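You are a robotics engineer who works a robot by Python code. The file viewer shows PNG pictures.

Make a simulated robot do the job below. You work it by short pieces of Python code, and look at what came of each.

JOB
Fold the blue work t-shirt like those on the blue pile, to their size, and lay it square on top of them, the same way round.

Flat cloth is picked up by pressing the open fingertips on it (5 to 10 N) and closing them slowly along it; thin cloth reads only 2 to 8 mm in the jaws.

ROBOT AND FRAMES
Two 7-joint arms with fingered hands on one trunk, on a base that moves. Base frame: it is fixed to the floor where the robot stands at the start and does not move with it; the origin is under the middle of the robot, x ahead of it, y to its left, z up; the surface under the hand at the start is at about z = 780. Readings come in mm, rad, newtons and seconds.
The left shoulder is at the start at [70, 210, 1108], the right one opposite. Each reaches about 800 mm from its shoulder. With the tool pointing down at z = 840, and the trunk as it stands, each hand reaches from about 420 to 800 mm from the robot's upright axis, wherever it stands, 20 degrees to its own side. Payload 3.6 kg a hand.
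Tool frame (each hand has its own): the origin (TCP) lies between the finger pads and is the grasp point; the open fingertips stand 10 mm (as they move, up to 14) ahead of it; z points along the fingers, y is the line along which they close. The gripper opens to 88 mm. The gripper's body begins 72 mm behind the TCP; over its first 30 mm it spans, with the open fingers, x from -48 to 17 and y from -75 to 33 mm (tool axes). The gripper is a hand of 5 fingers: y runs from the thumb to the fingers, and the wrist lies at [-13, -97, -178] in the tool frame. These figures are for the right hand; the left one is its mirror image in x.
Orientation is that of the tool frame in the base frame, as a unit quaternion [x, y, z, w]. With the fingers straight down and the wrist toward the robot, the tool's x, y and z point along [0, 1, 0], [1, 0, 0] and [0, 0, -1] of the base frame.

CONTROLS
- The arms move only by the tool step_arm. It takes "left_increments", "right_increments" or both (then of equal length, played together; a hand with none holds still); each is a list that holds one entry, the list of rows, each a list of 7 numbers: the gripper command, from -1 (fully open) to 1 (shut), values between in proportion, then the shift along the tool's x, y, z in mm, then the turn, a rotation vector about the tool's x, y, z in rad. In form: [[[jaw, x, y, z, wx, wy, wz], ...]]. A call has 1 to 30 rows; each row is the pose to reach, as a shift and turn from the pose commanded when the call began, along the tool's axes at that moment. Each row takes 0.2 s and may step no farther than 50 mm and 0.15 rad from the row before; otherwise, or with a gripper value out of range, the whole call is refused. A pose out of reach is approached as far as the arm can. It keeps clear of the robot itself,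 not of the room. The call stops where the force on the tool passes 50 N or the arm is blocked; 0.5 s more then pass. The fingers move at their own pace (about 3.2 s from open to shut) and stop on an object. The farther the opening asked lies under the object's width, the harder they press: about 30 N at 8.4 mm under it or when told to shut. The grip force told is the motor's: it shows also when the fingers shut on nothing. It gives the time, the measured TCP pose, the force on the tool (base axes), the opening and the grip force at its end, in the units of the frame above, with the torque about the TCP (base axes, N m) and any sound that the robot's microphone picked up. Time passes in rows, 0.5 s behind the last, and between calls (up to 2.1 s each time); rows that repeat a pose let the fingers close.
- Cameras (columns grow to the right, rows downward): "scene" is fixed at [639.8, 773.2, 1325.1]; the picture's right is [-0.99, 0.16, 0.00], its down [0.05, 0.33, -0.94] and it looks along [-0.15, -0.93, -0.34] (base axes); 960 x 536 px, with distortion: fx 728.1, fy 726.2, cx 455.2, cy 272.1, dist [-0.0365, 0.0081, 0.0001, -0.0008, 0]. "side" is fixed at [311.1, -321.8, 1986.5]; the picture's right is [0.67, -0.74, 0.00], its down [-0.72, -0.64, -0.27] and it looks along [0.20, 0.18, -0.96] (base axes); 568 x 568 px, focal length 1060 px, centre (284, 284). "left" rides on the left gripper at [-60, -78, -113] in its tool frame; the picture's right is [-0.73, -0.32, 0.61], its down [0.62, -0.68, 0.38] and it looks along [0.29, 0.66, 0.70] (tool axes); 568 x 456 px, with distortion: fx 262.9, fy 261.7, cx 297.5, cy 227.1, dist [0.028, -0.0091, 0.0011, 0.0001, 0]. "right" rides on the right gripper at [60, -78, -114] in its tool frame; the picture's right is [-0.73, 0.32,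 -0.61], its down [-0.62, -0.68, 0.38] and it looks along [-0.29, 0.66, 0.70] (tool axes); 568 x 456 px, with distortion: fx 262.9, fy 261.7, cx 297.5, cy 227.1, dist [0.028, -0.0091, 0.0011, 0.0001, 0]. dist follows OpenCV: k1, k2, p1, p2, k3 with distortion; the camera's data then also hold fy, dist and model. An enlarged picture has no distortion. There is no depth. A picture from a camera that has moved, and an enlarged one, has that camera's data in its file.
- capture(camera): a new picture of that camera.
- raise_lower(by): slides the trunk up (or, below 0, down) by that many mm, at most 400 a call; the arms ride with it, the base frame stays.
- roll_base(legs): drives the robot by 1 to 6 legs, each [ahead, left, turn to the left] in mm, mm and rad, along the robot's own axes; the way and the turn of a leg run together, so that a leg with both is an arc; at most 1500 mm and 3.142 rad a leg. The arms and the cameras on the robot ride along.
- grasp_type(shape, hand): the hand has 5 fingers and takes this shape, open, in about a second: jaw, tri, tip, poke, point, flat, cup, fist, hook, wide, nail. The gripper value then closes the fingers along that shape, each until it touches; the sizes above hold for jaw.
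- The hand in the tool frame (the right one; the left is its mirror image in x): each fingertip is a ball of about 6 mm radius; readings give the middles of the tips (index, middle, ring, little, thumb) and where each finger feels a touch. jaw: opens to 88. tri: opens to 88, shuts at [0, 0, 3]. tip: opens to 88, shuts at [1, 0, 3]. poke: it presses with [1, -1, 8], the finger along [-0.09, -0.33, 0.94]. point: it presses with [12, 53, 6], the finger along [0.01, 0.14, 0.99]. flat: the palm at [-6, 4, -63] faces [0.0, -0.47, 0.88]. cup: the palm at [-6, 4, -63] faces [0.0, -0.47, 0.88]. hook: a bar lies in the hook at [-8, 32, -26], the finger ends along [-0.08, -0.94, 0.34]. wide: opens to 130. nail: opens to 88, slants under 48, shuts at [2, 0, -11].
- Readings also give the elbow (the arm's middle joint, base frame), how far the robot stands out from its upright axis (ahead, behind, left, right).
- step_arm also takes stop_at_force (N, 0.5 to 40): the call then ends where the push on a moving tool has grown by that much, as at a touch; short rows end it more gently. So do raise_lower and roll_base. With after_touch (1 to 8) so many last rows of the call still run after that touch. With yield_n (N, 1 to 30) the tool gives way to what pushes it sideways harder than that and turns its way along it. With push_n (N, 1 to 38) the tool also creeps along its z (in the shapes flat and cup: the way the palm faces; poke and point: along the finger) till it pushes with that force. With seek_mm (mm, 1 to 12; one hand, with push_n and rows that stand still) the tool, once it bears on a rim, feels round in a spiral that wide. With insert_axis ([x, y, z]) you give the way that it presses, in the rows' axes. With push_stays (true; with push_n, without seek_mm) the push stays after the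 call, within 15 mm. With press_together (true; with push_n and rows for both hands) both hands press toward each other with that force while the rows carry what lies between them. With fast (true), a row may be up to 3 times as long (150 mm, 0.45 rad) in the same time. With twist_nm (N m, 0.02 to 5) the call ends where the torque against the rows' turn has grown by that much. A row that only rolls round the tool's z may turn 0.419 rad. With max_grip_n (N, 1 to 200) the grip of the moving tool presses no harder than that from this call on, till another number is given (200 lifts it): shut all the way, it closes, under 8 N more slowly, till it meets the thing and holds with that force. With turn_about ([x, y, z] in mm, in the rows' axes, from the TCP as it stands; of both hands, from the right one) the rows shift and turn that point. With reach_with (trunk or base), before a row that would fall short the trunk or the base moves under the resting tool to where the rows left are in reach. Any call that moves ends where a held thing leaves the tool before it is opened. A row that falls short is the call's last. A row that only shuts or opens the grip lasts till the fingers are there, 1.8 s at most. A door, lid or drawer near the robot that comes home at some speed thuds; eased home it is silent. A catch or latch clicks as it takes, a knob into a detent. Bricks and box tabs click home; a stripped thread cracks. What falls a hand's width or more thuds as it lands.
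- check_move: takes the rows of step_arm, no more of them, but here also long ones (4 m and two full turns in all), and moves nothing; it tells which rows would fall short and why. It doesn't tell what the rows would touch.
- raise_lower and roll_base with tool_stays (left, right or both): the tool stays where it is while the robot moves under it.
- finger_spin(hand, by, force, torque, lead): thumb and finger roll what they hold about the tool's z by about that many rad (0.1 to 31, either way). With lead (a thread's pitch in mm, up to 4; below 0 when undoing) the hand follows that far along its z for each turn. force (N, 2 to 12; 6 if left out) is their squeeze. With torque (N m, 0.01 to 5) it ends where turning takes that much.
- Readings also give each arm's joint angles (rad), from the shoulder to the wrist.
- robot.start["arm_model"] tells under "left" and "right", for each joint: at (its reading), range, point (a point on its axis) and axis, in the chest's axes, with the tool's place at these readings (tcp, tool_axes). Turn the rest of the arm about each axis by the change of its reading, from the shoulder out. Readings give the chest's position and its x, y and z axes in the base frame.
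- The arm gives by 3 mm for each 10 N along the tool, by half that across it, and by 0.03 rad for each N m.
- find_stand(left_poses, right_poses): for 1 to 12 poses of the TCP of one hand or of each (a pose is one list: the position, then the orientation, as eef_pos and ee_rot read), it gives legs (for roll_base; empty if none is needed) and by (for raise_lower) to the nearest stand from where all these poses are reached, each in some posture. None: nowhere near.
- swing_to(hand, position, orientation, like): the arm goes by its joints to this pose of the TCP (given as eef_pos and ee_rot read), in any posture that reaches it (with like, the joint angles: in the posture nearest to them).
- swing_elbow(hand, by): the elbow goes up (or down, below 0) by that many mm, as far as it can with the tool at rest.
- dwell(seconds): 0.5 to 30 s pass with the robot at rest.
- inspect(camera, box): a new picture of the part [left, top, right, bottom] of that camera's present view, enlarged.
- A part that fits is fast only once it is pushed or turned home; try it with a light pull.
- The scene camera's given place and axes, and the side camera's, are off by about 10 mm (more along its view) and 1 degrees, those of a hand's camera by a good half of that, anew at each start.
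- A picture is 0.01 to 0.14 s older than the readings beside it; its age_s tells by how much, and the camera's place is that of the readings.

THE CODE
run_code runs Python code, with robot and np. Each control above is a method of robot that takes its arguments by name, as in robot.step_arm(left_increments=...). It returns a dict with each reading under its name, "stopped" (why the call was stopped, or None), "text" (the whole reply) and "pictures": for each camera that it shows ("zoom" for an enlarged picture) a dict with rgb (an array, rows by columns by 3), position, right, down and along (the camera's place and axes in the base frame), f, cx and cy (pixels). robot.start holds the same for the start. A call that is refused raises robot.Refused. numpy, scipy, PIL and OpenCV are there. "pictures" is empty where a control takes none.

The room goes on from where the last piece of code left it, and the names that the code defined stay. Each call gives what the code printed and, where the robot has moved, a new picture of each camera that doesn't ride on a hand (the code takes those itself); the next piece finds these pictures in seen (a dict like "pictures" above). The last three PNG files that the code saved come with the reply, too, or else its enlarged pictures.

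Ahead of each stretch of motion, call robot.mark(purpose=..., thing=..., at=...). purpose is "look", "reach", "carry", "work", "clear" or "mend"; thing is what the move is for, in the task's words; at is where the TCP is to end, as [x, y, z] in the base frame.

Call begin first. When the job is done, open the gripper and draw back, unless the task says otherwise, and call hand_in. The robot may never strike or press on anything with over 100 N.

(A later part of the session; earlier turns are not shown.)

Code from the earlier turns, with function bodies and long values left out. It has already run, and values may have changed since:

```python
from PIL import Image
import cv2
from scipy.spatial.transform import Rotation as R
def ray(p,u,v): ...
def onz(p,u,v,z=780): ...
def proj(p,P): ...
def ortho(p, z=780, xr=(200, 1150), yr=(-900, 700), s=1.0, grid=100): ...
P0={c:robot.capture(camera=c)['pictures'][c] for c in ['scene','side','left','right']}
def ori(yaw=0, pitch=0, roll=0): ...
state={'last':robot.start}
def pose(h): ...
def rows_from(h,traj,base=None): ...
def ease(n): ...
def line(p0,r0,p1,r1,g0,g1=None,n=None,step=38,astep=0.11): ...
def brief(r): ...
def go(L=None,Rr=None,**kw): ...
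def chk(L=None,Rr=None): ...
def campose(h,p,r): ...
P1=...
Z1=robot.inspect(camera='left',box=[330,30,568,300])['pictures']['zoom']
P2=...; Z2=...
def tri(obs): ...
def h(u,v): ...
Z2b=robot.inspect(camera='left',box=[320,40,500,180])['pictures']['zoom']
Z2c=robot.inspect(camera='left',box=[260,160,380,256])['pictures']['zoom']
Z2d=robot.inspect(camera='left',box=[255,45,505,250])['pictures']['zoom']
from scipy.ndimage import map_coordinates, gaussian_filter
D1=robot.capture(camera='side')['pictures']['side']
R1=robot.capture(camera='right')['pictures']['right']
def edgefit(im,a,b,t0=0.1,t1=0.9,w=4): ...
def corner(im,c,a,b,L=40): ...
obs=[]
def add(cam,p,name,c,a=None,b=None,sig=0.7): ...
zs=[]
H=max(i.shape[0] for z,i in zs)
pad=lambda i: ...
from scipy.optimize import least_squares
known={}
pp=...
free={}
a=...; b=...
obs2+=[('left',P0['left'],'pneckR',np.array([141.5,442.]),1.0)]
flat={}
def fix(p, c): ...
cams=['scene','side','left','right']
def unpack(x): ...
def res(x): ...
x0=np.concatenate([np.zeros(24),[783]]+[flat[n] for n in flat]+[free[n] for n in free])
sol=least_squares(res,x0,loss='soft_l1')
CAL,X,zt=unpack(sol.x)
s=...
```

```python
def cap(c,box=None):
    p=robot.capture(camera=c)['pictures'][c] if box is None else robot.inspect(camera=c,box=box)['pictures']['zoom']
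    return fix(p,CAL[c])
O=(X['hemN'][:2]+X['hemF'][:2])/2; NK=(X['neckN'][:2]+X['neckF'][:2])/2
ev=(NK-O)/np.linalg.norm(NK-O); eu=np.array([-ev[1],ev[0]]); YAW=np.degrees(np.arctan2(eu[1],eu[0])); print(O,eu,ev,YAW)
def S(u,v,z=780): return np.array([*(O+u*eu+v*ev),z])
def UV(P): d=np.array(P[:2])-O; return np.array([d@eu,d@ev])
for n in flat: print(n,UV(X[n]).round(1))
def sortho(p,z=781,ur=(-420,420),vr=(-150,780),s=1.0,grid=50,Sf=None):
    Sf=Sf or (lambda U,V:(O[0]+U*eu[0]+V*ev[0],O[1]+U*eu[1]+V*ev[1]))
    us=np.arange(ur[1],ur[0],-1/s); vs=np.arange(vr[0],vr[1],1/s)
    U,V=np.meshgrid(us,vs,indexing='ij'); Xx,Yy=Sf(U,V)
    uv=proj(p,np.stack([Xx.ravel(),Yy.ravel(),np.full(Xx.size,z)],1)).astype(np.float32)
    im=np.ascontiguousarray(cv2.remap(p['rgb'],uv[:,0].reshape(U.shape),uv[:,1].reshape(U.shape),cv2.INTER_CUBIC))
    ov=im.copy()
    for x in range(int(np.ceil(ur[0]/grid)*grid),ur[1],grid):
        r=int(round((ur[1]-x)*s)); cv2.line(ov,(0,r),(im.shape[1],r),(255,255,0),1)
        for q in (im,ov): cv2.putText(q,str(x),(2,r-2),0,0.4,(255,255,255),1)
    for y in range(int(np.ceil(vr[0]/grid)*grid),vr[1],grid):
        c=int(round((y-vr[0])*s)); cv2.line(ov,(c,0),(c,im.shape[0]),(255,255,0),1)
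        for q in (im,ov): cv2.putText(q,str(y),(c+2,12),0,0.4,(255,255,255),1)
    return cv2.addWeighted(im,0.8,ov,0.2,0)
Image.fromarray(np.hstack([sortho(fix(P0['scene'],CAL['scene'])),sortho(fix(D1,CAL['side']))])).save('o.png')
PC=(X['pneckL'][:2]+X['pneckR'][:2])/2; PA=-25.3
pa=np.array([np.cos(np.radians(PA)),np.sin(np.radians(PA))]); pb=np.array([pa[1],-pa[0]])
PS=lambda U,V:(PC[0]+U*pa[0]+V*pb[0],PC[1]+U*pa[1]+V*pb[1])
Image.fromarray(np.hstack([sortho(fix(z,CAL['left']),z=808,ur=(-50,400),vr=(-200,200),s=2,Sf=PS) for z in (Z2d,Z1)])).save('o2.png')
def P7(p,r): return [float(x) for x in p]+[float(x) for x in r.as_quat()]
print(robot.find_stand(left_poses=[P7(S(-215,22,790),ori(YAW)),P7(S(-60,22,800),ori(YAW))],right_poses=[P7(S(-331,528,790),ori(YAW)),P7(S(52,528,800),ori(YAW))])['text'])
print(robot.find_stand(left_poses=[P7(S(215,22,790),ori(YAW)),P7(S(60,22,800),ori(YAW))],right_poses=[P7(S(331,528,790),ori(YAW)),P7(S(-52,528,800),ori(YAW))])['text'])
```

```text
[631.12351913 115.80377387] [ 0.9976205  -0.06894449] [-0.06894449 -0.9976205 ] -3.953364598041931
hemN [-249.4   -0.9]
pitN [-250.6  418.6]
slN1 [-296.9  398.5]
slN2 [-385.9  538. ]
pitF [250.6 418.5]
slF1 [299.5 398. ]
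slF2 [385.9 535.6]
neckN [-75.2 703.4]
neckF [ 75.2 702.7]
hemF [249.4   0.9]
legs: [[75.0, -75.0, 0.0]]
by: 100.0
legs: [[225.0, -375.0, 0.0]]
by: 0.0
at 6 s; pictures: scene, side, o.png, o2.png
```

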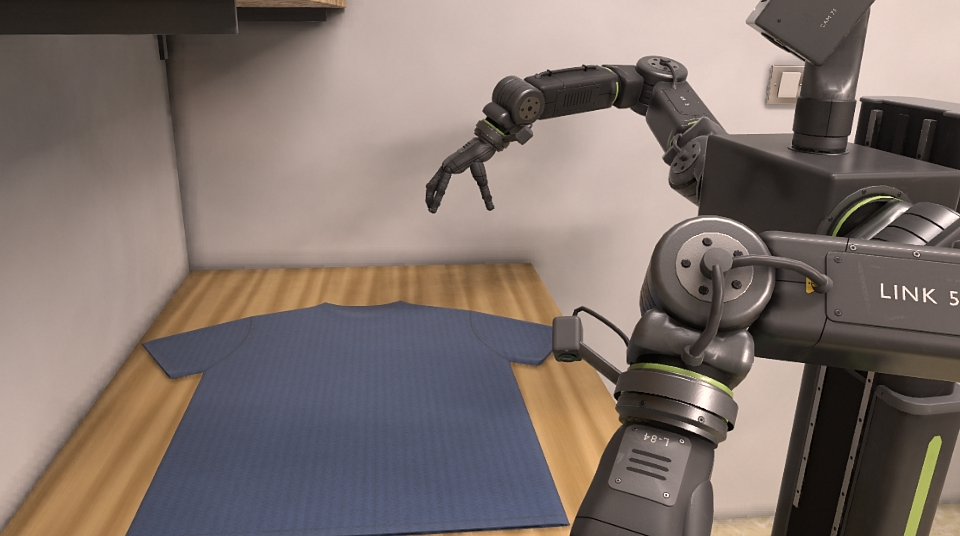

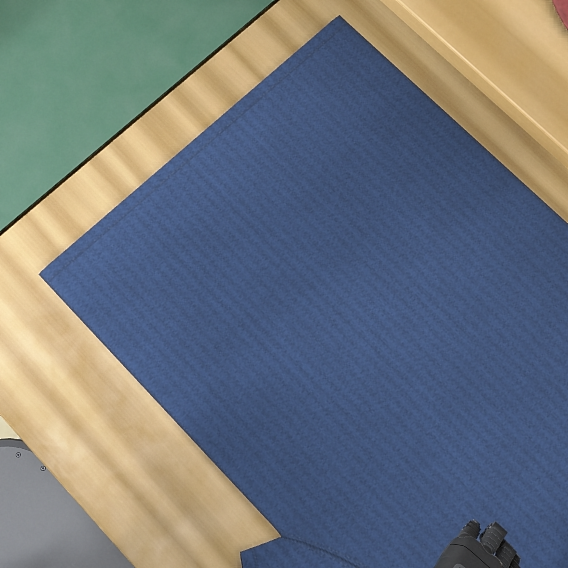

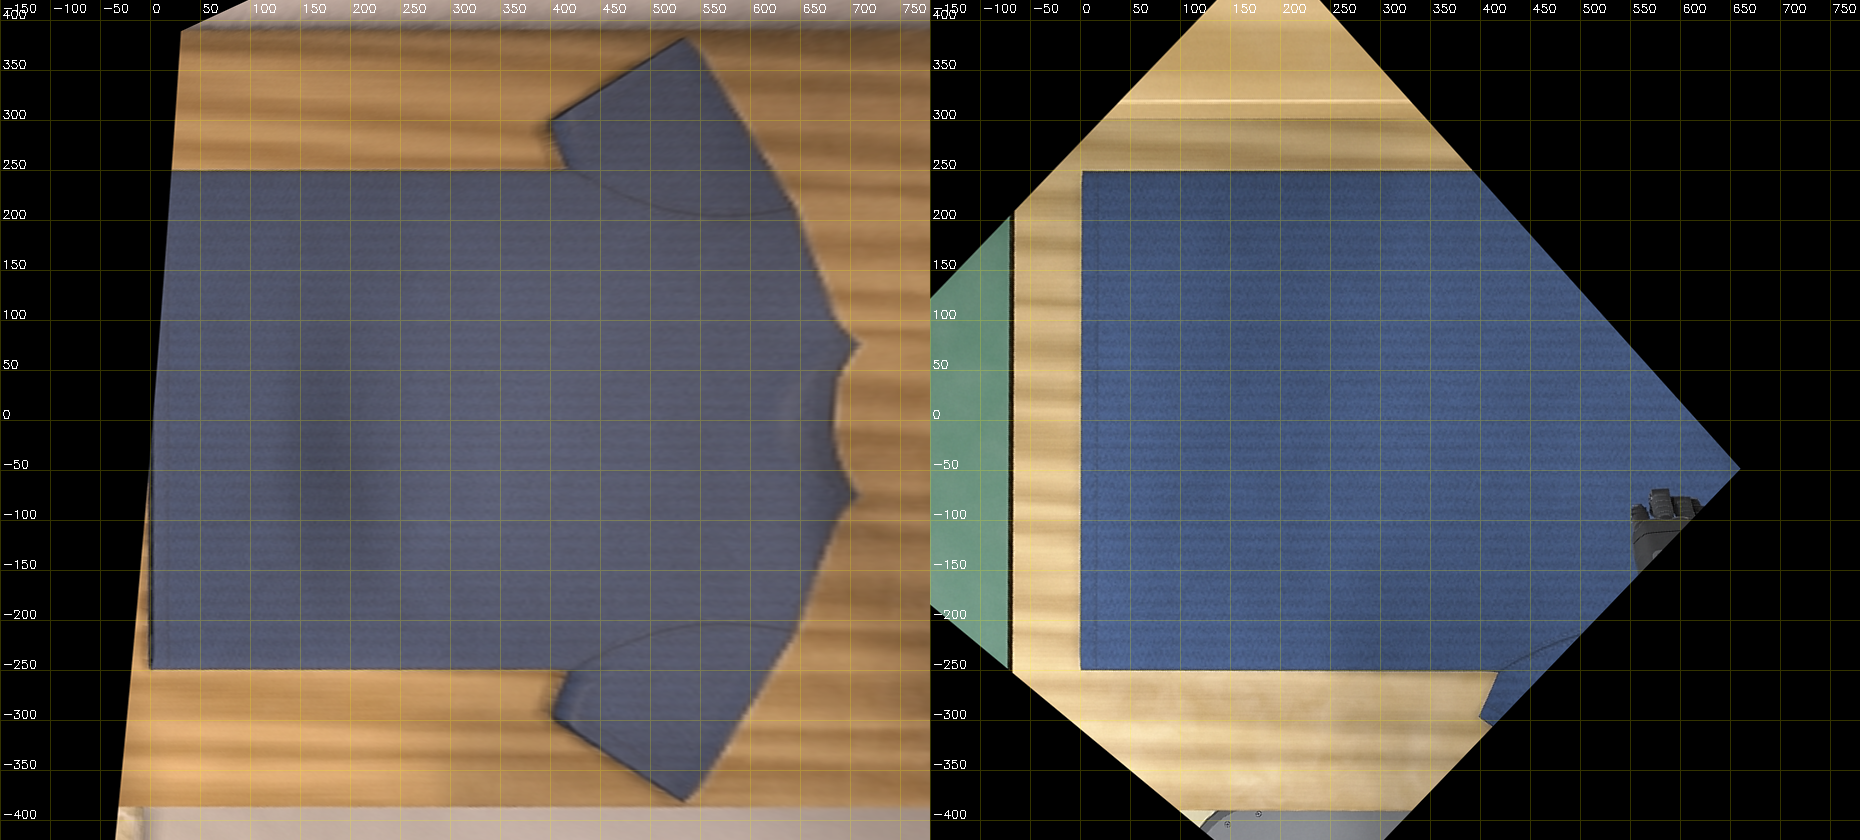

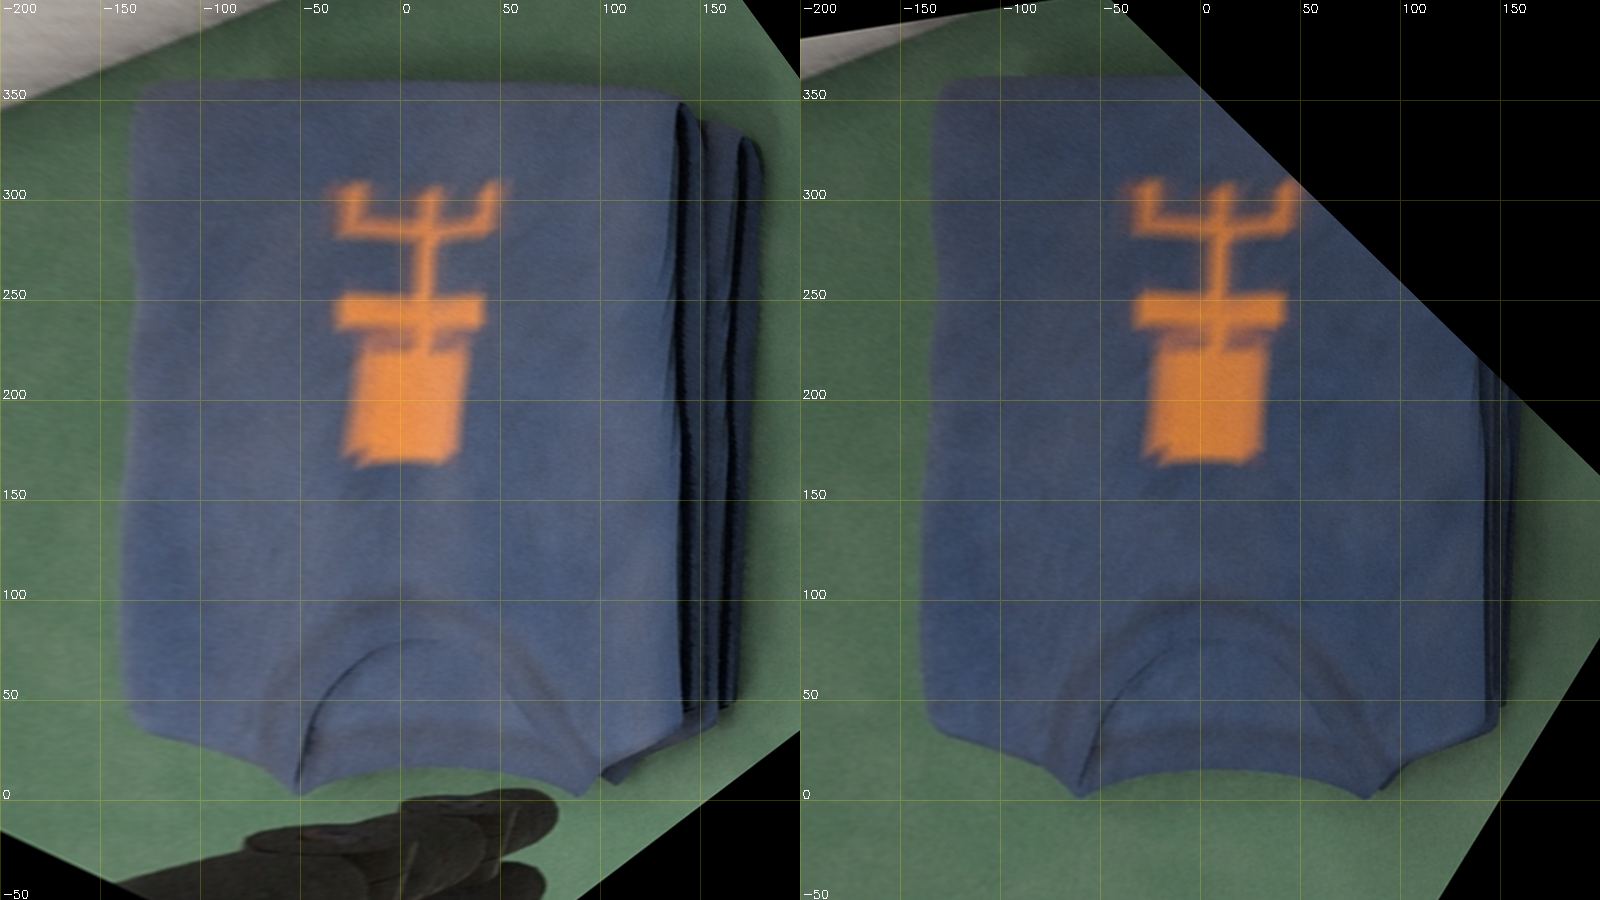

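```python
AM=robot.start['arm_model']
def fk(hnd,q):
    m=AM[hnd]; Rm=np.eye(3); t=np.zeros(3); pts=[];axs=[]
    for i in range(7):
        a=np.array(m['axis'][i]);a=a/np.linalg.norm(a);p=np.array(m['point'][i])
        pts.append(Rm@p+t);axs.append(Rm@a)
        Ri=R.from_rotvec(a*(q[i]-m['at'][i])).as_matrix()
        t=Rm@(p-Ri@p)+t; Rm=Rm@Ri
    return Rm@np.array(m['tcp'])+t, Rm@np.array(m['tool_axes']).T, pts,axs
for hnd in ['left','right']:
    q=state['last'][hnd+'_joint angles']; p,M,pts,_=fk(hnd,q); print(hnd,q,(p+state['last']['chest position']).round(1),pose(hnd)[0],(pts[3]+state['last']['chest position']).round())
    print([np.linalg.norm(pts[3]-pts[1]),np.linalg.norm(pts[5]-pts[3])])
sc=fix(P0['scene'],CAL['scene']); sd=fix(D1,CAL['side'])
# shelf front lower edge: in the plane through the side camera and u=302
for nm,(u,v) in dict(shelf_far=(345,11),br_far=(326,25),br_near=(237,36)).items():
    d=ray(sc,u,v); print(nm,[(UV(sc['position']+d*t).round(),round((sc['position']+d*t)[2])) for t in (500,700,900,1500,1650)])
print('side cam',UV(sd['position']),[(z,UV(sd['position'])[0]+(302-UV(sd['position'])[0])*(1985-z)/1205) for z in (1300,1330,1360)])
def seq(hnd,poses,shift=(0,0,0),g=-1):
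    # long rows for check_move, as if base/trunk were shifted
    return [(np.array(p)-np.array(shift),r,g) for p,r in poses]
for sh in [(0,0,0),(0,-100,0),(-50,-150,0),(0,-150,50)]:
    print('---',sh)
    chk(L=seq('left',[(S(-215,22,860),ori(YAW)),(S(-215,22,790),ori(YAW)),(S(-137,22,870),ori(YAW)),(S(-60,22,800),ori(YAW,-30))],sh),
        Rr=seq('right',[(S(-331,528,860),ori(YAW)),(S(-331,528,790),ori(YAW)),(S(-137,528,980),ori(YAW)),(S(52,528,800),ori(YAW,-30))],sh))
```

```text
left [2.463, 1.333, -2.37, 1.792, 1.068, -1.41, 1.339] [ 503.   501.8 1012.5] [ 504.5  500.4 1010.7] [ 144.  505. 1165.]
[np.float64(308.12774324430217), np.float64(292.62527301889116)]
right [0.574, 1.965, -0.494, 2.145, 1.637, -0.894, 0.466] [ 413.1 -408.4 1018.3] [ 415.  -410.3 1016.5] [  34. -497. 1210.]
[np.float64(308.1251738017484), np.float64(292.63954540219817)]
shelf_far [(array([ -23., -169.]), 1333), (array([-14.,  31.]), 1334), (array([ -6., 231.]), 1334), (array([ 20., 830.]), 1336), (array([ 27., 980.]), 1337)]
br_far [(array([ -11., -170.]), 1324), (array([ 3., 30.]), 1321), (array([ 17., 229.]), 1319), (array([ 58., 828.]), 1310), (array([ 68., 977.]), 1308)]
br_near [(array([  45., -177.]), 1317), (array([81., 20.]), 1312), (array([116., 217.]), 1306), (array([224., 807.]), 1289), (array([251., 954.]), 1285)]
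side cam [-288.19637362  457.7918672 ] [(1300, np.float64(47.309448730224574)), (1330, np.float64(32.61576308004521)), (1360, np.float64(17.922077429865908))]
--- (0, 0, 0)
right hand would fall short: row 1, 2, 4 (row 1: joint 4 at its end (1 is at the shoulder); short by 66.0 mm and 0.017 rad; no clear posture reaches the last pose from here; it does with the base 100.0 mm ahead and 0.0 to the left; it does with the tool turned by [-0.035, -0.524, 0.0] rad about the base axes; with reach_with the robot looks for a place from which the rows are in reach)
left fingertips at the last pose, as now bent (base frame): [[610.0, 88.0, 775.0], [612.0, 102.0, 774.0], [614.0, 116.0, 776.0], [621.0, 129.0, 791.0], [526.0, 100.0, 826.0]]
right fingertips at the last pose, as now bent (base frame): [[687.0, -413.0, 775.0], [687.0, -427.0, 773.0], [687.0, -441.0, 776.0], [693.0, -454.0, 791.0], [602.0, -412.0, 825.0]]
--- (0, -100, 0)
right hand would fall short: row 1, 2, 3 (row 1: joint 4 at its end (1 is at the shoulder); short by 142.0 mm and 0.052 rad; another posture of the arm reaches the last pose; with reach_with the robot looks for a place from which the rows are in reach)
left fingertips at the last pose, as now bent (base frame): [[610.0, 188.0, 775.0], [612.0, 202.0, 774.0], [614.0, 216.0, 776.0], [621.0, 229.0, 791.0], [526.0, 199.0, 825.0]]
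right fingertips at the last pose, as now bent (base frame): [[687.0, -313.0, 775.0], [687.0, -327.0, 773.0], [687.0, -341.0, 776.0], [693.0, -354.0, 791.0], [602.0, -312.0, 825.0]]
--- (-50, -150, 0)
right hand would fall short: row 1, 2, 3, 4 (row 1: joint 4 at its end (1 is at the shoulder); short by 138.0 mm and 0.052 rad; no clear posture reaches the last pose from here; it does with the base 100.0 mm ahead and 0.0 to the left; it does with the tool turned by [-0.035, -0.524, 0.0] rad about the base axes; with reach_with the robot looks for a place from which the rows are in reach)
left fingertips at the last pose, as now bent (base frame): [[660.0, 238.0, 775.0], [662.0, 252.0, 773.0], [664.0, 266.0, 776.0], [671.0, 279.0, 791.0], [576.0, 249.0, 825.0]]
right fingertips at the last pose, as now bent (base frame): [[737.0, -262.0, 775.0], [737.0, -276.0, 774.0], [737.0, -291.0, 776.0], [743.0, -304.0, 791.0], [652.0, -262.0, 825.0]]
--- (0, -150, 50)
right hand would fall short: row 1, 2, 3 (row 1: joint 4 at its end (1 is at the shoulder); short by 194.0 mm and 0.035 rad; the last pose is in reach with the trunk moved by -50.0 mm; with reach_with the robot looks for a place from which the rows are in reach)
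left fingertips at the last pose, as now bent (base frame): [[610.0, 238.0, 725.0], [612.0, 252.0, 723.0], [614.0, 266.0, 726.0], [621.0, 279.0, 741.0], [526.0, 249.0, 775.0]]
right fingertips at the last pose, as now bent (base frame): [[687.0, -263.0, 725.0], [687.0, -277.0, 723.0], [687.0, -291.0, 726.0], [693.0, -304.0, 741.0], [602.0, -262.0, 775.0]]
at 6 s; pictures: scene, side
```

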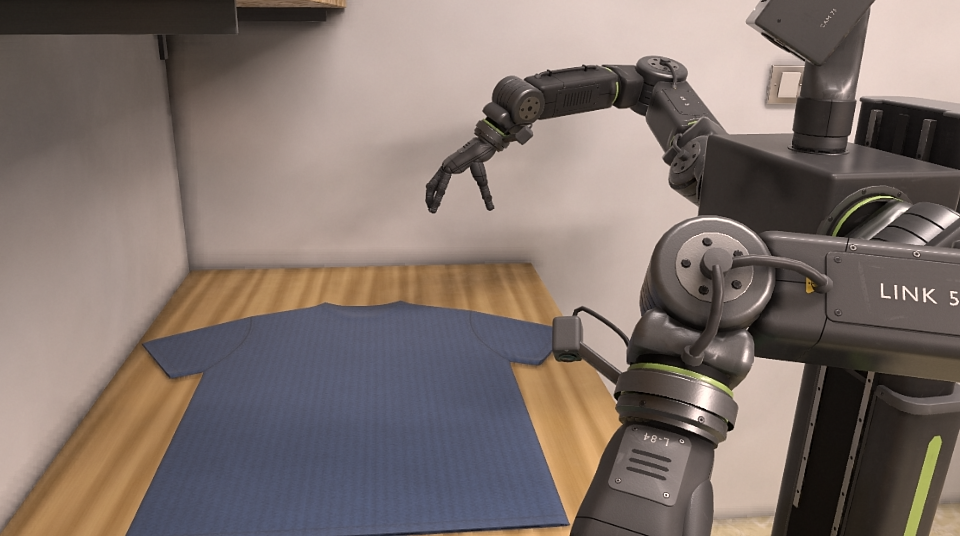

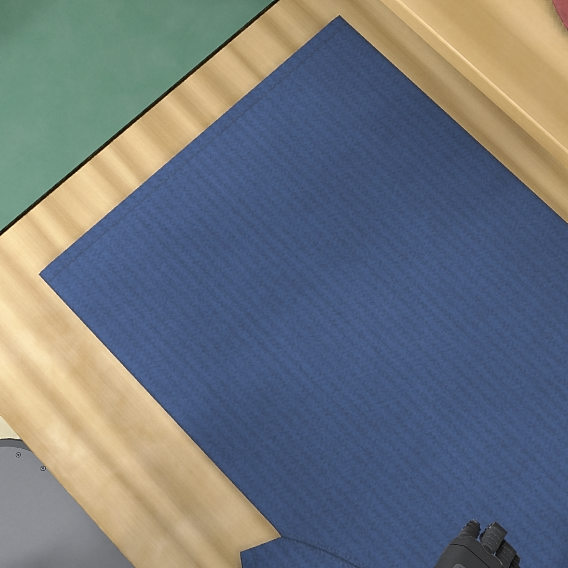

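```python
for q4 in [0.035,0.3,0.6,1,1.5,2,2.3,2.51]:
    q=list(AM['right']['at']);q[3]=q4;pts=fk('right',q)[2];print(q4,round(np.linalg.norm(pts[5]-pts[1])),end='; ')
print()
def rv(a,th):
    K=np.array([[0,-a[2],a[1]],[a[2],0,-a[0]],[-a[1],a[0],0]]);return np.eye(3)+np.sin(th)*K+(1-np.cos(th))*K@K
AMn={hh:dict(a=[np.array(x)/np.linalg.norm(x) for x in AM[hh]['axis']],p=[np.array(x) for x in AM[hh]['point']],at=np.array(AM[hh]['at']),rg=np.array(AM[hh]['range']),tcp=np.array(AM[hh]['tcp']),M=np.array(AM[hh]['tool_axes']).T) for hh in AM}
def fk(hnd,q):
    m=AMn[hnd]; Rm=np.eye(3); t=np.zeros(3); pts=[];axs=[]
    for i in range(7):
        a=m['a'][i];p=m['p'][i]; pts.append(Rm@p+t);axs.append(Rm@a)
        Ri=rv(a,q[i]-m['at'][i]); t=Rm@(p-Ri@p)+t; Rm=Rm@Ri
    return Rm@m['tcp']+t, Rm@m['M'], np.array(pts),np.array(axs)
def ik(hnd,p,M,q0,it=40,null=0.15):
    m=AMn[hnd]; q=np.array(q0,float); lo,hi=m['rg'].T; mid=(lo+hi)/2; half=(hi-lo)/2
    for k in range(it):
        x,Mx,pts,axs=fk(hnd,q)
        e=np.r_[(p-x)/300,cv2.Rodrigues(M@Mx.T)[0].ravel()]
        J=np.vstack([np.cross(axs,x-pts).T/300,axs.T])
        Ji=J.T@np.linalg.inv(J@J.T+1e-3*np.eye(6))
        s=(q-mid)/half
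        dq=Ji@e+(np.eye(7)-Ji@J)@(-null*np.sign(s)*np.abs(s)**5 if k<it-4 else np.zeros(7))
        dq*=min(1,0.4/max(1e-9,np.abs(dq).max())); q=np.clip(q+dq,lo,hi)
    x,Mx,pts,axs=fk(hnd,q)
    err=np.linalg.norm(p-x)+300*np.linalg.norm(cv2.Rodrigues(M@Mx.T)[0])
    return q,err,min((q-lo).min(),(hi-q).min()),pts
QN={'left':np.array([1.5,1.3,-1.2,1.9,1.6,-0.9,0.9]),'right':np.array(state['last']['right_joint angles'])}
def evalpath(hnd,poses,stand,q0=None,verbose=False):
    bx,by,hd,z=stand; Rb=R.from_euler('z',hd,degrees=True); c=np.array([bx,by,z])
    q=QN[hnd] if q0 is None else q0; worst=9;we=0
    for p,r in poses:
        q,err,mg,pts=ik(hnd,Rb.inv().apply(np.array(p)-c),(Rb.inv()*r).as_matrix(),q,it=25)
        worst=min(worst,mg);we=max(we,err)
        if verbose: print('  ',hnd,np.round(p),q.round(2),round(err,1),round(mg,2),'elbow',(Rb.apply(pts[3])+c).round())
    return round(we,1),round(worst,2)
QN['left']=np.array(state['last']['left_joint angles'])
nearL=[(S(-215,22,860),ori(YAW)),(S(-215,22,790),ori(YAW)),(S(-137,22,870),ori(YAW)),(S(-60,22,800),ori(YAW,-30))]
nearR=[(S(-331,528,860),ori(YAW)),(S(-331,528,790),ori(YAW)),(S(-280,528,920),ori(YAW)),(S(-137,528,980),ori(YAW)),(S(52,528,800),ori(YAW,-30))]
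for st in [(0,0,0,1108),(0,0,0,1208),(0,0,0,1258),(-100,0,0,1108),(-100,-100,0,1108),(-150,-150,0,1108),(-100,-100,0,1208),(-50,0,0,1208),(0,0,-15,1158),(-50,-100,-15,1158)]:
    print(st,evalpath('left',nearL,st),evalpath('right',nearR,st))
farL=[(S(215,22,860),ori(YAW)),(S(215,22,790),ori(YAW)),(S(137,22,870),ori(YAW)),(S(60,22,800),ori(YAW,25))]
farR=[(S(331,528,860),ori(YAW)),(S(331,528,790),ori(YAW)),(S(280,528,920),ori(YAW,10)),(S(137,528,980),ori(YAW,20)),(S(-52,528,800),ori(YAW,25))]
for st in [(150,-200,0,1108),(200,-200,0,1108),(200,-200,0,1058),(180,-220,0,1028),(180,-220,8,1058),(150,-250,12,1058),(120,-300,20,1058),(100,-350,25,1058)]:
    print(st,evalpath('left',farL,st),evalpath('right',farR,st))
```

```text
0.035 599; 0.3 600; 0.6 588; 1 553; 1.5 477; 2 372; 2.3 298; 2.51 241; 
(0, 0, 0, 1108) (np.float64(0.0), np.float64(0.1)) (np.float64(224.9), np.float64(0.0))
(0, 0, 0, 1208) (np.float64(0.0), np.float64(0.13)) (np.float64(83.5), np.float64(0.09))
(0, 0, 0, 1258) (np.float64(0.0), np.float64(0.18)) (np.float64(101.8), np.float64(0.03))
(-100, 0, 0, 1108) (np.float64(33.8), np.float64(0.15)) (np.float64(160.4), np.float64(0.04))
(-100, -100, 0, 1108) (np.float64(26.1), np.float64(0.16)) (np.float64(114.5), np.float64(0.0))
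(-150, -150, 0, 1108) (np.float64(77.1), np.float64(0.14)) (np.float64(159.0), np.float64(0.03))
(-100, -100, 0, 1208) (np.float64(55.4), np.float64(0.29)) (np.float64(153.9), np.float64(0.0))
(-50, 0, 0, 1208) (np.float64(2.7), np.float64(0.17)) (np.float64(136.3), np.float64(0.0))
(0, 0, -15, 1158) (np.float64(1.9), np.float64(0.0)) (np.float64(111.3), np.float64(0.0))
(-50, -100, -15, 1158) (np.float64(0.0), np.float64(0.14)) (np.float64(128.4), np.float64(0.0))
(150, -200, 0, 1108) (np.float64(0.0), np.float64(0.47)) (np.float64(1929.2), np.float64(0.0))
(200, -200, 0, 1108) (np.float64(0.0), np.float64(0.37)) (np.float64(56.0), np.float64(0.0))
(200, -200, 0, 1058) (np.float64(0.0), np.float64(0.27)) (np.float64(240.8), np.float64(0.0))
(180, -220, 0, 1028) (np.float64(0.0), np.float64(0.31)) (np.float64(269.1), np.float64(0.0))
(180, -220, 8, 1058) (np.float64(0.0), np.float64(0.41)) (np.float64(170.4), np.float64(0.0))
(150, -250, 12, 1058) (np.float64(0.0), np.float64(0.39)) (np.float64(202.5), np.float64(0.0))
(120, -300, 20, 1058) (np.float64(2057.3), np.float64(0.0)) (np.float64(139.4), np.float64(0.0))
(100, -350, 25, 1058) (np.float64(202.7), np.float64(0.0)) (np.float64(227.2), np.float64(0.0))
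at 6 s; pictures: none, as the robot has not moved
```

```python
def ik(hnd,p,M,q0,marg=0.0):
    m=AMn[hnd]; lo,hi=m['rg'].T; mid=(lo+hi)/2; half=(hi-lo)/2
    q0=np.clip(np.array(q0,float),lo+1e-3,hi-1e-3); W=40
    def f(q):
        x,Mx,pts,axs=fk(hnd,q); s=(q-mid)/half
        return np.r_[W*(x-p)/300,W*cv2.Rodrigues(Mx@M.T)[0].ravel(),0.5*s**5,0.15*(q-q0)]
    def jac(q):
        x,Mx,pts,axs=fk(hnd,q); s=(q-mid)/half
        return np.vstack([W*np.cross(axs,x-pts).T/300,W*axs.T,np.diag(2.5*s**4/half),0.15*np.eye(7)])
    q=least_squares(f,q0,jac,bounds=(lo,hi),max_nfev=60).x
    x,Mx,pts,axs=fk(hnd,q)
    err=np.linalg.norm(p-x)+300*np.linalg.norm(cv2.Rodrigues(M@Mx.T)[0])
    return q,err,min((q-lo).min(),(hi-q).min()),pts
def evalpath(hnd,poses,stand,q0=None,verbose=False):
    bx,by,hd,z=stand; Rb=R.from_euler('z',hd,degrees=True); c=np.array([bx,by,z])
    q=QN[hnd] if q0 is None else q0; out=[]
    for p,r in poses:
        q,err,mg,pts=ik(hnd,Rb.inv().apply(np.array(p)-c),(Rb.inv()*r).as_matrix(),q)
        lo,hi=AMn[hnd]['rg'].T; j=np.argmin(np.minimum(q-lo,hi-q))+1
        out.append(f'{mg:.2f}j{j}' if err<3 else f'X{err:.0f}j{j}')
        if verbose: print('  ',hnd,np.round(p),q.round(2),round(err,1),round(mg,2),'elbow',(Rb.apply(pts[3])+c).round())
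    return ' '.join(out)
for st in [(0,0,0,1108),(0,0,0,1208),(0,0,0,1258),(-100,0,0,1108),(-100,-100,0,1108),(-100,-100,0,1208),(-50,0,0,1208),(-50,-50,0,1208),(0,0,-15,1158),(-50,-100,-15,1158)]:
    print(st,evalpath('left',nearL,st),'|',evalpath('right',nearR,st))
for st in [(150,-200,0,1108),(200,-200,0,1108),(200,-200,0,1058),(180,-220,0,1028),(180,-220,8,1058),(150,-250,12,1058),(120,-300,20,1058),(225,-375,0,1108),(225,-300,0,1108),(200,-300,8,1108)]:
    print(st,evalpath('left',farL,st),'|',evalpath('right',farR,st))
```

```text
(0, 0, 0, 1108) 0.12j4 0.18j6 0.29j6 0.29j6 | X22j4 0.05j4 0.00j4 0.25j6 X35j6
(0, 0, 0, 1208) 0.17j6 0.20j6 0.29j6 0.34j6 | 0.11j4 0.30j4 0.09j4 0.45j4 X64j4
(0, 0, 0, 1258) 0.19j6 0.27j6 0.30j6 0.37j6 | 0.24j4 0.46j4 0.18j4 0.49j4 X84j4
(-100, 0, 0, 1108) 0.33j6 0.33j6 0.38j6 X28j4 | 0.15j4 0.25j4 0.27j4 0.27j6 X143j4
(-100, -100, 0, 1108) 0.40j6 0.44j6 0.42j6 X19j4 | X15j4 0.07j4 0.09j4 0.26j6 X116j4
(-100, -100, 0, 1208) 0.51j6 0.56j6 0.51j6 X47j4 | 0.13j4 0.32j4 0.17j4 0.32j6 X142j4
(-50, 0, 0, 1208) 0.27j6 0.31j6 0.36j6 0.22j4 | 0.19j4 0.37j4 0.21j4 0.43j6 X116j4
(-50, -50, 0, 1208) 0.33j6 0.38j6 0.40j6 0.30j6 | 0.09j4 0.28j4 0.10j4 0.35j6 X100j4
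(0, 0, -15, 1158) 0.00j4 0.09j6 0.19j6 0.33j6 | 0.08j4 0.23j4 0.14j4 0.32j6 X103j4
(-50, -100, -15, 1158) 0.14j4 0.28j4 0.40j6 0.32j6 | 0.03j4 0.18j4 0.13j4 0.38j6 X132j4
(150, -200, 0, 1108) 0.64j6 0.71j6 0.49j6 0.53j4 | X137j1 X172j1 X40j2 0.24j2 X45j1
(200, -200, 0, 1108) 0.62j6 0.67j6 0.46j6 0.37j4 | 0.42j6 0.58j6 0.41j6 0.23j6 X26j4
(200, -200, 0, 1058) 0.54j6 0.59j6 0.40j6 0.27j4 | X65j2 X98j2 0.06j2 0.29j4 X90j1
(180, -220, 0, 1028) 0.51j6 0.58j6 0.40j6 0.31j4 | X84j1 X110j1 0.00j2 0.28j2 X87j6
(180, -220, 8, 1058) 0.56j6 0.62j6 0.45j6 0.45j4 | X26j1 X61j2 0.16j2 0.25j4 X99j1
(150, -250, 12, 1058) 0.54j6 0.39j4 0.48j6 0.67j4 | X36j2 X71j1 0.14j2 0.32j4 X95j4
(120, -300, 20, 1058) X71j4 X79j4 0.45j6 0.85j6 | 0.36j6 0.51j6 0.35j6 0.10j6 X53j4
(225, -375, 0, 1108) 0.69j6 0.79j6 0.62j6 0.65j5 | X171j1 X206j1 X103j2 X34j2 X213j1
(225, -300, 0, 1108) 0.68j6 0.77j6 0.56j6 0.47j4 | 0.36j6 0.50j6 0.34j6 0.17j6 X12j4
(200, -300, 8, 1108) 0.66j6 0.73j6 0.55j6 0.62j4 | 0.35j6 0.50j6 0.33j6 0.12j6 X20j4
at 6 s; pictures: none, as the robot has not moved
```

```python
g1=fix(P1,CAL['left']);g2=fix(P2,CAL['left'])
for nm,p,(u,v) in [('front1',g1,h(650,768)),('front2',g1,h(743,910)),('front3',g2,h(495,692)),('front4',g2,h(710,910)),('left1',g1,h(520,520)),('corner',g1,h(820,101)),('far',g2,h(1085,0))]:
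    P=onz(p,u,v,764);print(nm,P.round(),UV(P).round())
for (u,v) in [(803,360),(772,535),(872,355),(795,357),(697,250)]:
    d=ray(sc,u,v); print((u,v),[(sc['position']+d*(y-sc['position'][1])/d[1]).round() for y in (-120,-60,60,120)])
def seg(a,b,n=30): return np.linspace(a,b,n)
def wire():
    Ls=[]
    for (u0,u1,v0,v1,z,col) in [(-388,392,-68,835,780,(255,160,0)),(-290,392,-990,-72,764,(0,255,0))]:
        c=[S(u0,v0,z),S(u1,v0,z),S(u1,v1,z),S(u0,v1,z)]
        for i in range(4): Ls.append((seg(c[i],c[(i+1)%4]),col))
        Ls.append((seg(S(u0,v0,z-100),S(u0,v1,z-100)),col))
        for vv in (v0+40,v1-40): Ls.append((seg(S(u0+40,vv,0),S(u0+40,vv,z-100)),(255,0,0)))
    Ls.append((np.array([[215+260*np.cos(t),-280+260*np.sin(t),100] for t in np.linspace(0,6.3,60)]),(0,255,255)))
    Ls.append((np.array([[170+260*np.cos(t),750+260*np.sin(t),100] for t in np.linspace(0,6.3,60)]),(255,0,255)))
    return Ls
def drawview(hnd,p,o):
    c=campose(hnd,np.array(p,float),o); im=(P0[hnd]['rgb']*0.6).astype(np.uint8)
    for pts,col in wire():
        uv=proj(c,pts)
        for a,b in zip(uv[:-1],uv[1:]):
            if a[0]>-5e3 and b[0]>-5e3: cv2.line(im,tuple(a.astype(int)),tuple(b.astype(int)),col,2)
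    return im,c
ims=[]
for p,o in [((260,420,830),ori(YAW-40,15)),((240,420,800),ori(YAW-60,10)),((240,480,830),ori(YAW-35,10)),((220,450,820),ori(YAW-50,0)),((200,450,800),ori(YAW-70,0,-15)),((250,500,820),ori(YAW-20,10))]:
    im,c=drawview('left',p,o); ims.append(im); print(p,c['position'].round(),evalpath('left',[(p,o)],(0,0,0,1108)),evalpath('left',[(p,o)],(0,0,0,1200)))
Image.fromarray(np.vstack([np.hstack(ims[:3]),np.hstack(ims[3:])])).save('o.png')
```

```text
front1 [371. 774. 764.] [-305. -638.]
front2 [361. 665. 764.] [-307. -530.]
front3 [364. 802. 764.] [-314. -666.]
front4 [352. 547. 764.] [-308. -411.]
left1 [ 441. 1117.  764.] [-259. -986.]
corner [1119. 1078.  764.] [ 420. -993.]
far [1080.  497.  764.] [ 421. -411.]
(803, 360) [array([ -76., -120.,  832.]), array([-29., -60., 865.]), array([ 65.,  60., 931.]), array([112., 120., 964.])]
(772, 535) [array([ -83., -120.,  497.]), array([-35., -60., 552.]), array([ 59.,  60., 663.]), array([107., 120., 718.])]
(872, 355) [array([-199., -120.,  832.]), array([-144.,  -60.,  865.]), array([-33.,  60., 931.]), array([ 22., 120., 964.])]
(795, 357) [array([ -60., -120.,  839.]), array([-15., -60., 871.]), array([ 77.,  60., 936.]), array([123., 120., 969.])]
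(697, 250) [array([ 128., -120., 1021.]), array([ 162.,  -60., 1041.]), array([ 228.,   60., 1083.]), array([ 262.,  120., 1103.])]
(260, 420, 830) [143. 449. 919.] 0.27j2 0.11j3
(240, 420, 800) [144. 480. 898.] 0.34j6 0.00j3
(240, 480, 830) [127. 494. 928.] 0.26j2 0.21j3
(220, 450, 820) [125. 478. 933.] 0.34j2 0.24j3
(200, 450, 800) [151. 517. 925.] 0.20j6 0.42j6
(250, 500, 820) [137. 484. 918.] 0.23j2 0.19j3
at 6 s; pictures: o.png
```

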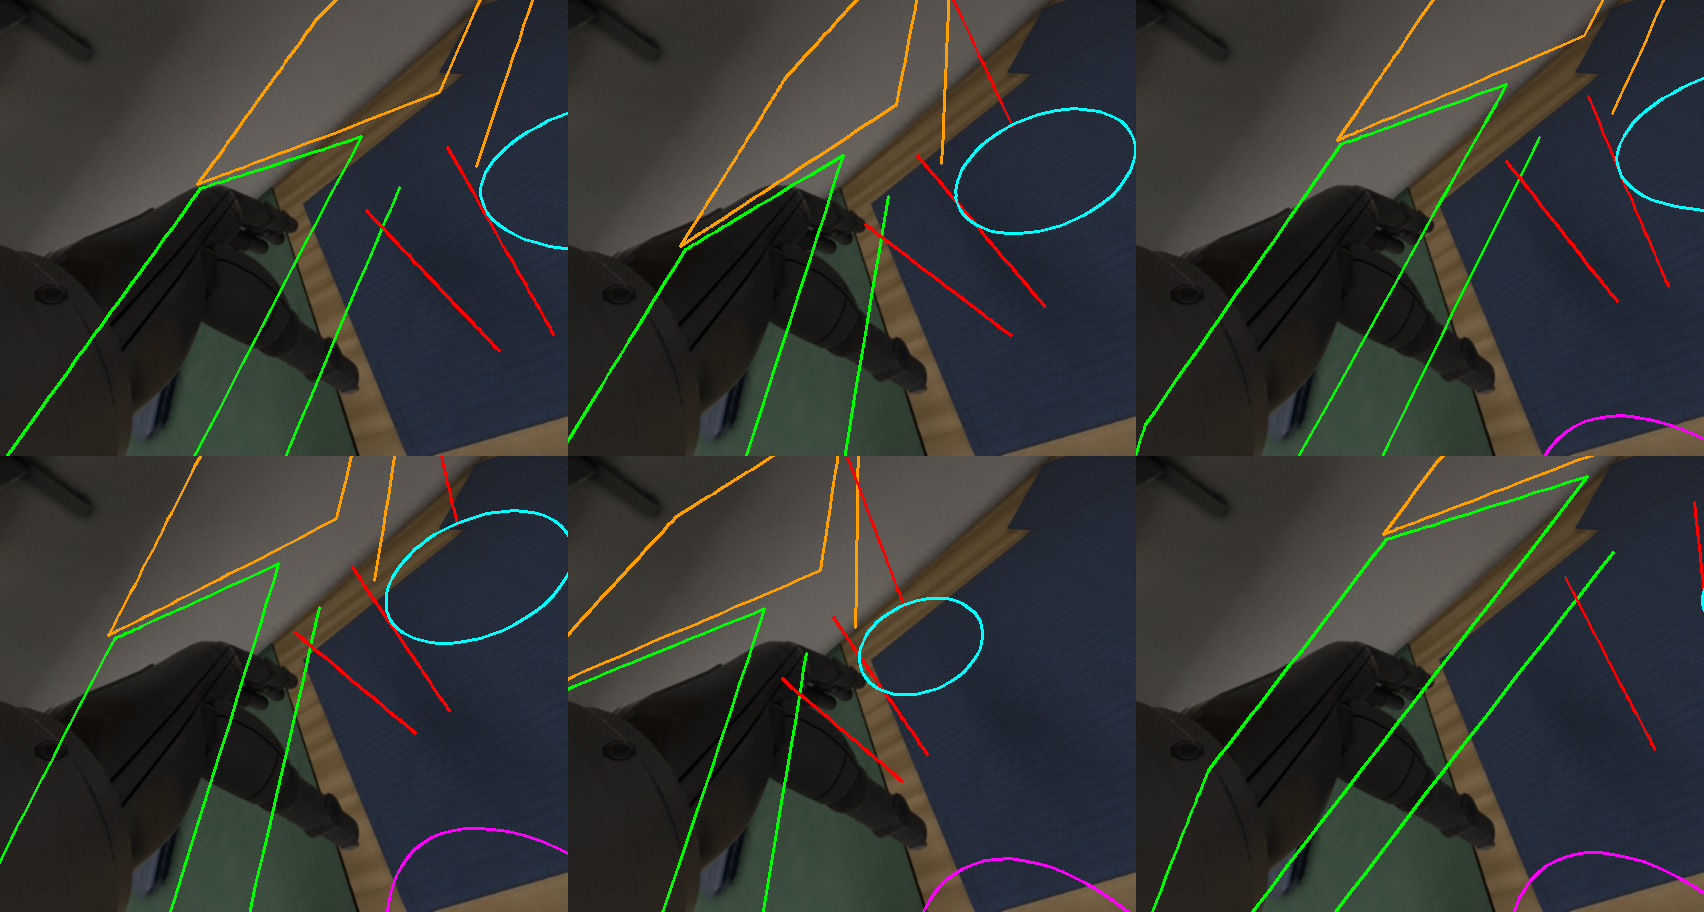

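```python
def gw(w): return 1-2*w/88
tp=np.array([240,440,850.]); to=ori(YAW-45,3)
tr=line(*pose('left'),tp,to,-1,gw(48))
c=chk(L=tr)
if 'every row' in c['text']:
    robot.mark(purpose='look',thing='room for the base under the table',at=list(tp))
    r=go(L=tr); print(r['left_fingertips'],r['left_joint angles'])
    P3=cap('left')
    Image.fromarray(P3['rgb']).resize((1136,912),Image.LANCZOS).save('l.png')
```

```text
every row is in reach
left fingertips at the last pose, as now bent (base frame): [[268.0, 398.0, 851.0], [279.0, 407.0, 850.0], [290.0, 416.0, 853.0], [298.0, 427.0, 869.0], [207.0, 476.0, 847.0]]
left [239.4 438.6 851.5] [0.936 0.351 0.009 0.028] F [0.8, -0.5, 0.4] w 48.2 g 0.0 elb [-104.0, 458.0, 1050.0]
right [ 414.2 -410.4 1016.7] [ 0.708  0.706 -0.001 -0.001] F [-0.6, -0.6, 0.2] w 87.8 g 0.0 elb [35.0, -499.0, 1210.0]
t 10.2 stopped None base [1.0, 0.2, 0.001] chest [0.4, -0.0, 1107.9]
[[-4.8, 30.1, 2.4], [8.3, 29.7, 3.8], [23.8, 29.1, 0.0], [35.8, 31.4, -10.2], [0.0, -30.4, 3.2]] [1.836, 2.297, -1.955, 2.108, 1.965, -1.164, -1.157]
at 10 s; pictures: scene, side, l.png
```

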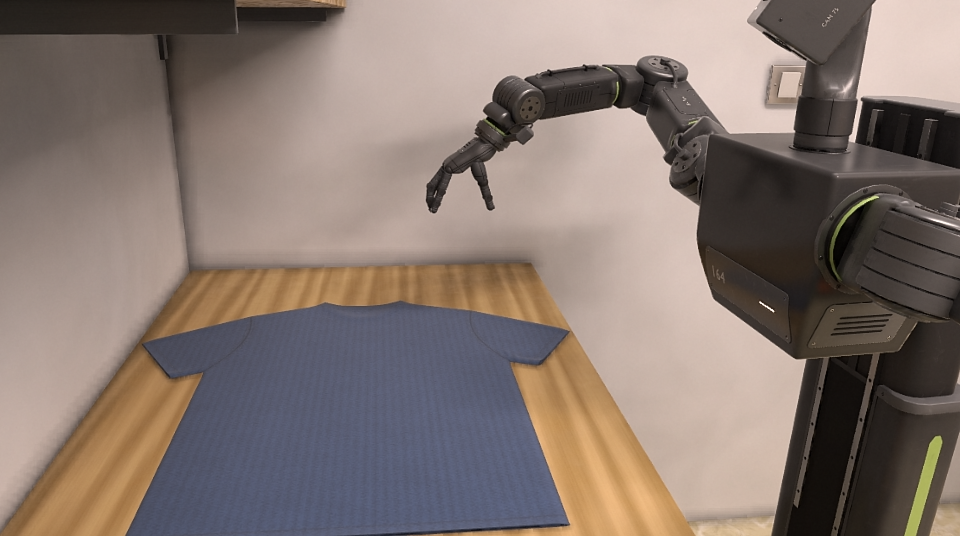

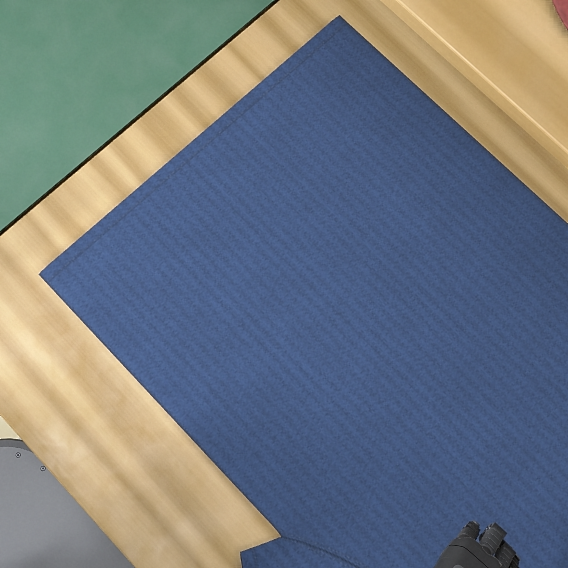

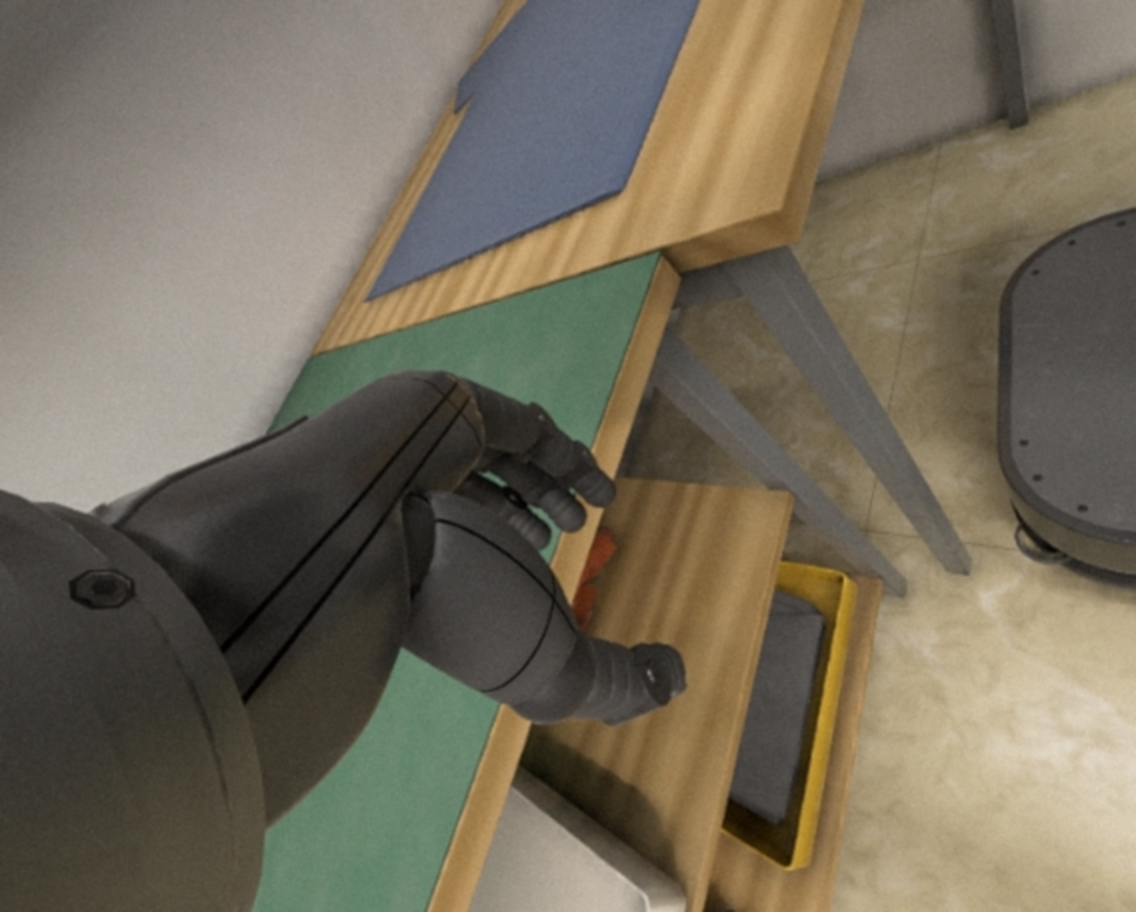

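```python
for nm,(u,v),z in [('legL',(960,574),0),('legL2',(971,566),0),('legG',(900,597),0),('legR',(1018,127),0),('wallR',(900,150),0),('tcorner',(783,208),780),('gcorner',(660,252),780),('gfront',(430,910),780),('gfar',(312,357),780)]:
    P=onz(P3,*h(u,v),z);print(nm,P.round(),UV(P).round())
for z in (100,150,200,250,300):
    print('base',z,[onz(P3,*h(u,v),z)[:2].round().tolist() for u,v in [(1135,208),(1060,235),(1010,280),(998,350),(997,450),(1020,505),(1070,535),(1135,543)]])
for z in (100,150,200,400,450,500):
    print('shelves',z,[UV(onz(P3,*h(u,v),z)).round().tolist() for u,v in [(792,492),(700,905),(880,580),(832,905)]])
print('legtop',[UV(onz(P3,*h(u,v),750)).round() for u,v in [(790,247),(727,265)]])
print('side cam base',[onz(sd,u,v,z)[:2].round().tolist() for z in (200,250) for u,v in [(0,439),(20,440)]])
z=cap('left',[400,30,568,330]); Image.fromarray(z['rgb']).resize((1136,912)).save('z1.png')
Image.fromarray(np.hstack([ortho(P3,z=0,xr=(-200,800),yr=(-900,700),s=0.6),ortho(P3,z=230,xr=(-200,800),yr=(-900,700),s=0.6)])).save('o.png')
```

```text
legL [282. 202.   0.] [-354.  -62.]
legL2 [269. 187.   0.] [-366.  -46.]
legG [361. 250.   0.] [-278. -115.]
legR [ 211. -749.    0.] [-360.  891.]
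wallR [ 428. -815.    0.] [-138.  943.]
tcorner [248. 218. 780.] [-390.  -76.]
gcorner [328. 217. 780.] [-309.  -80.]
gfront [353. 581. 780.] [-309. -445.]
gfar [972. 173. 780.] [336. -80.]
base 100 [[67.0, -359.0], [151.0, -342.0], [213.0, -271.0], [227.0, -137.0], [227.0, 38.0], [202.0, 123.0], [153.0, 163.0], [96.0, 169.0]]
base 150 [[71.0, -312.0], [150.0, -296.0], [208.0, -230.0], [222.0, -103.0], [222.0, 62.0], [198.0, 143.0], [152.0, 180.0], [98.0, 186.0]]
base 200 [[75.0, -265.0], [149.0, -250.0], [204.0, -188.0], [217.0, -69.0], [217.0, 86.0], [194.0, 162.0], [151.0, 197.0], [100.0, 202.0]]
base 250 [[79.0, -218.0], [148.0, -204.0], [200.0, -146.0], [211.0, -34.0], [211.0, 111.0], [191.0, 181.0], [150.0, 214.0], [103.0, 219.0]]
base 300 [[83.0, -171.0], [147.0, -158.0], [195.0, -104.0], [206.0, -0.0], [206.0, 135.0], [187.0, 201.0], [149.0, 231.0], [105.0, 236.0]]
shelves 100 [[-113.0, 15.0], [-108.0, -627.0], [-274.0, -115.0], [-275.0, -536.0]]
shelves 150 [[-136.0, -3.0], [-131.0, -608.0], [-288.0, -126.0], [-289.0, -523.0]]
shelves 200 [[-159.0, -22.0], [-155.0, -590.0], [-302.0, -138.0], [-303.0, -510.0]]
shelves 400 [[-252.0, -96.0], [-249.0, -518.0], [-358.0, -182.0], [-359.0, -458.0]]
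shelves 450 [[-275.0, -115.0], [-272.0, -500.0], [-372.0, -193.0], [-373.0, -445.0]]
shelves 500 [[-299.0, -134.0], [-296.0, -481.0], [-386.0, -205.0], [-387.0, -432.0]]
legtop [array([-381.,  -73.]), array([-340.,  -75.])]
side cam base [[170.0, 191.0], [192.0, 165.0], [174.0, 177.0], [195.0, 151.0]]
at 10 s; pictures: z1.png, o.png
```

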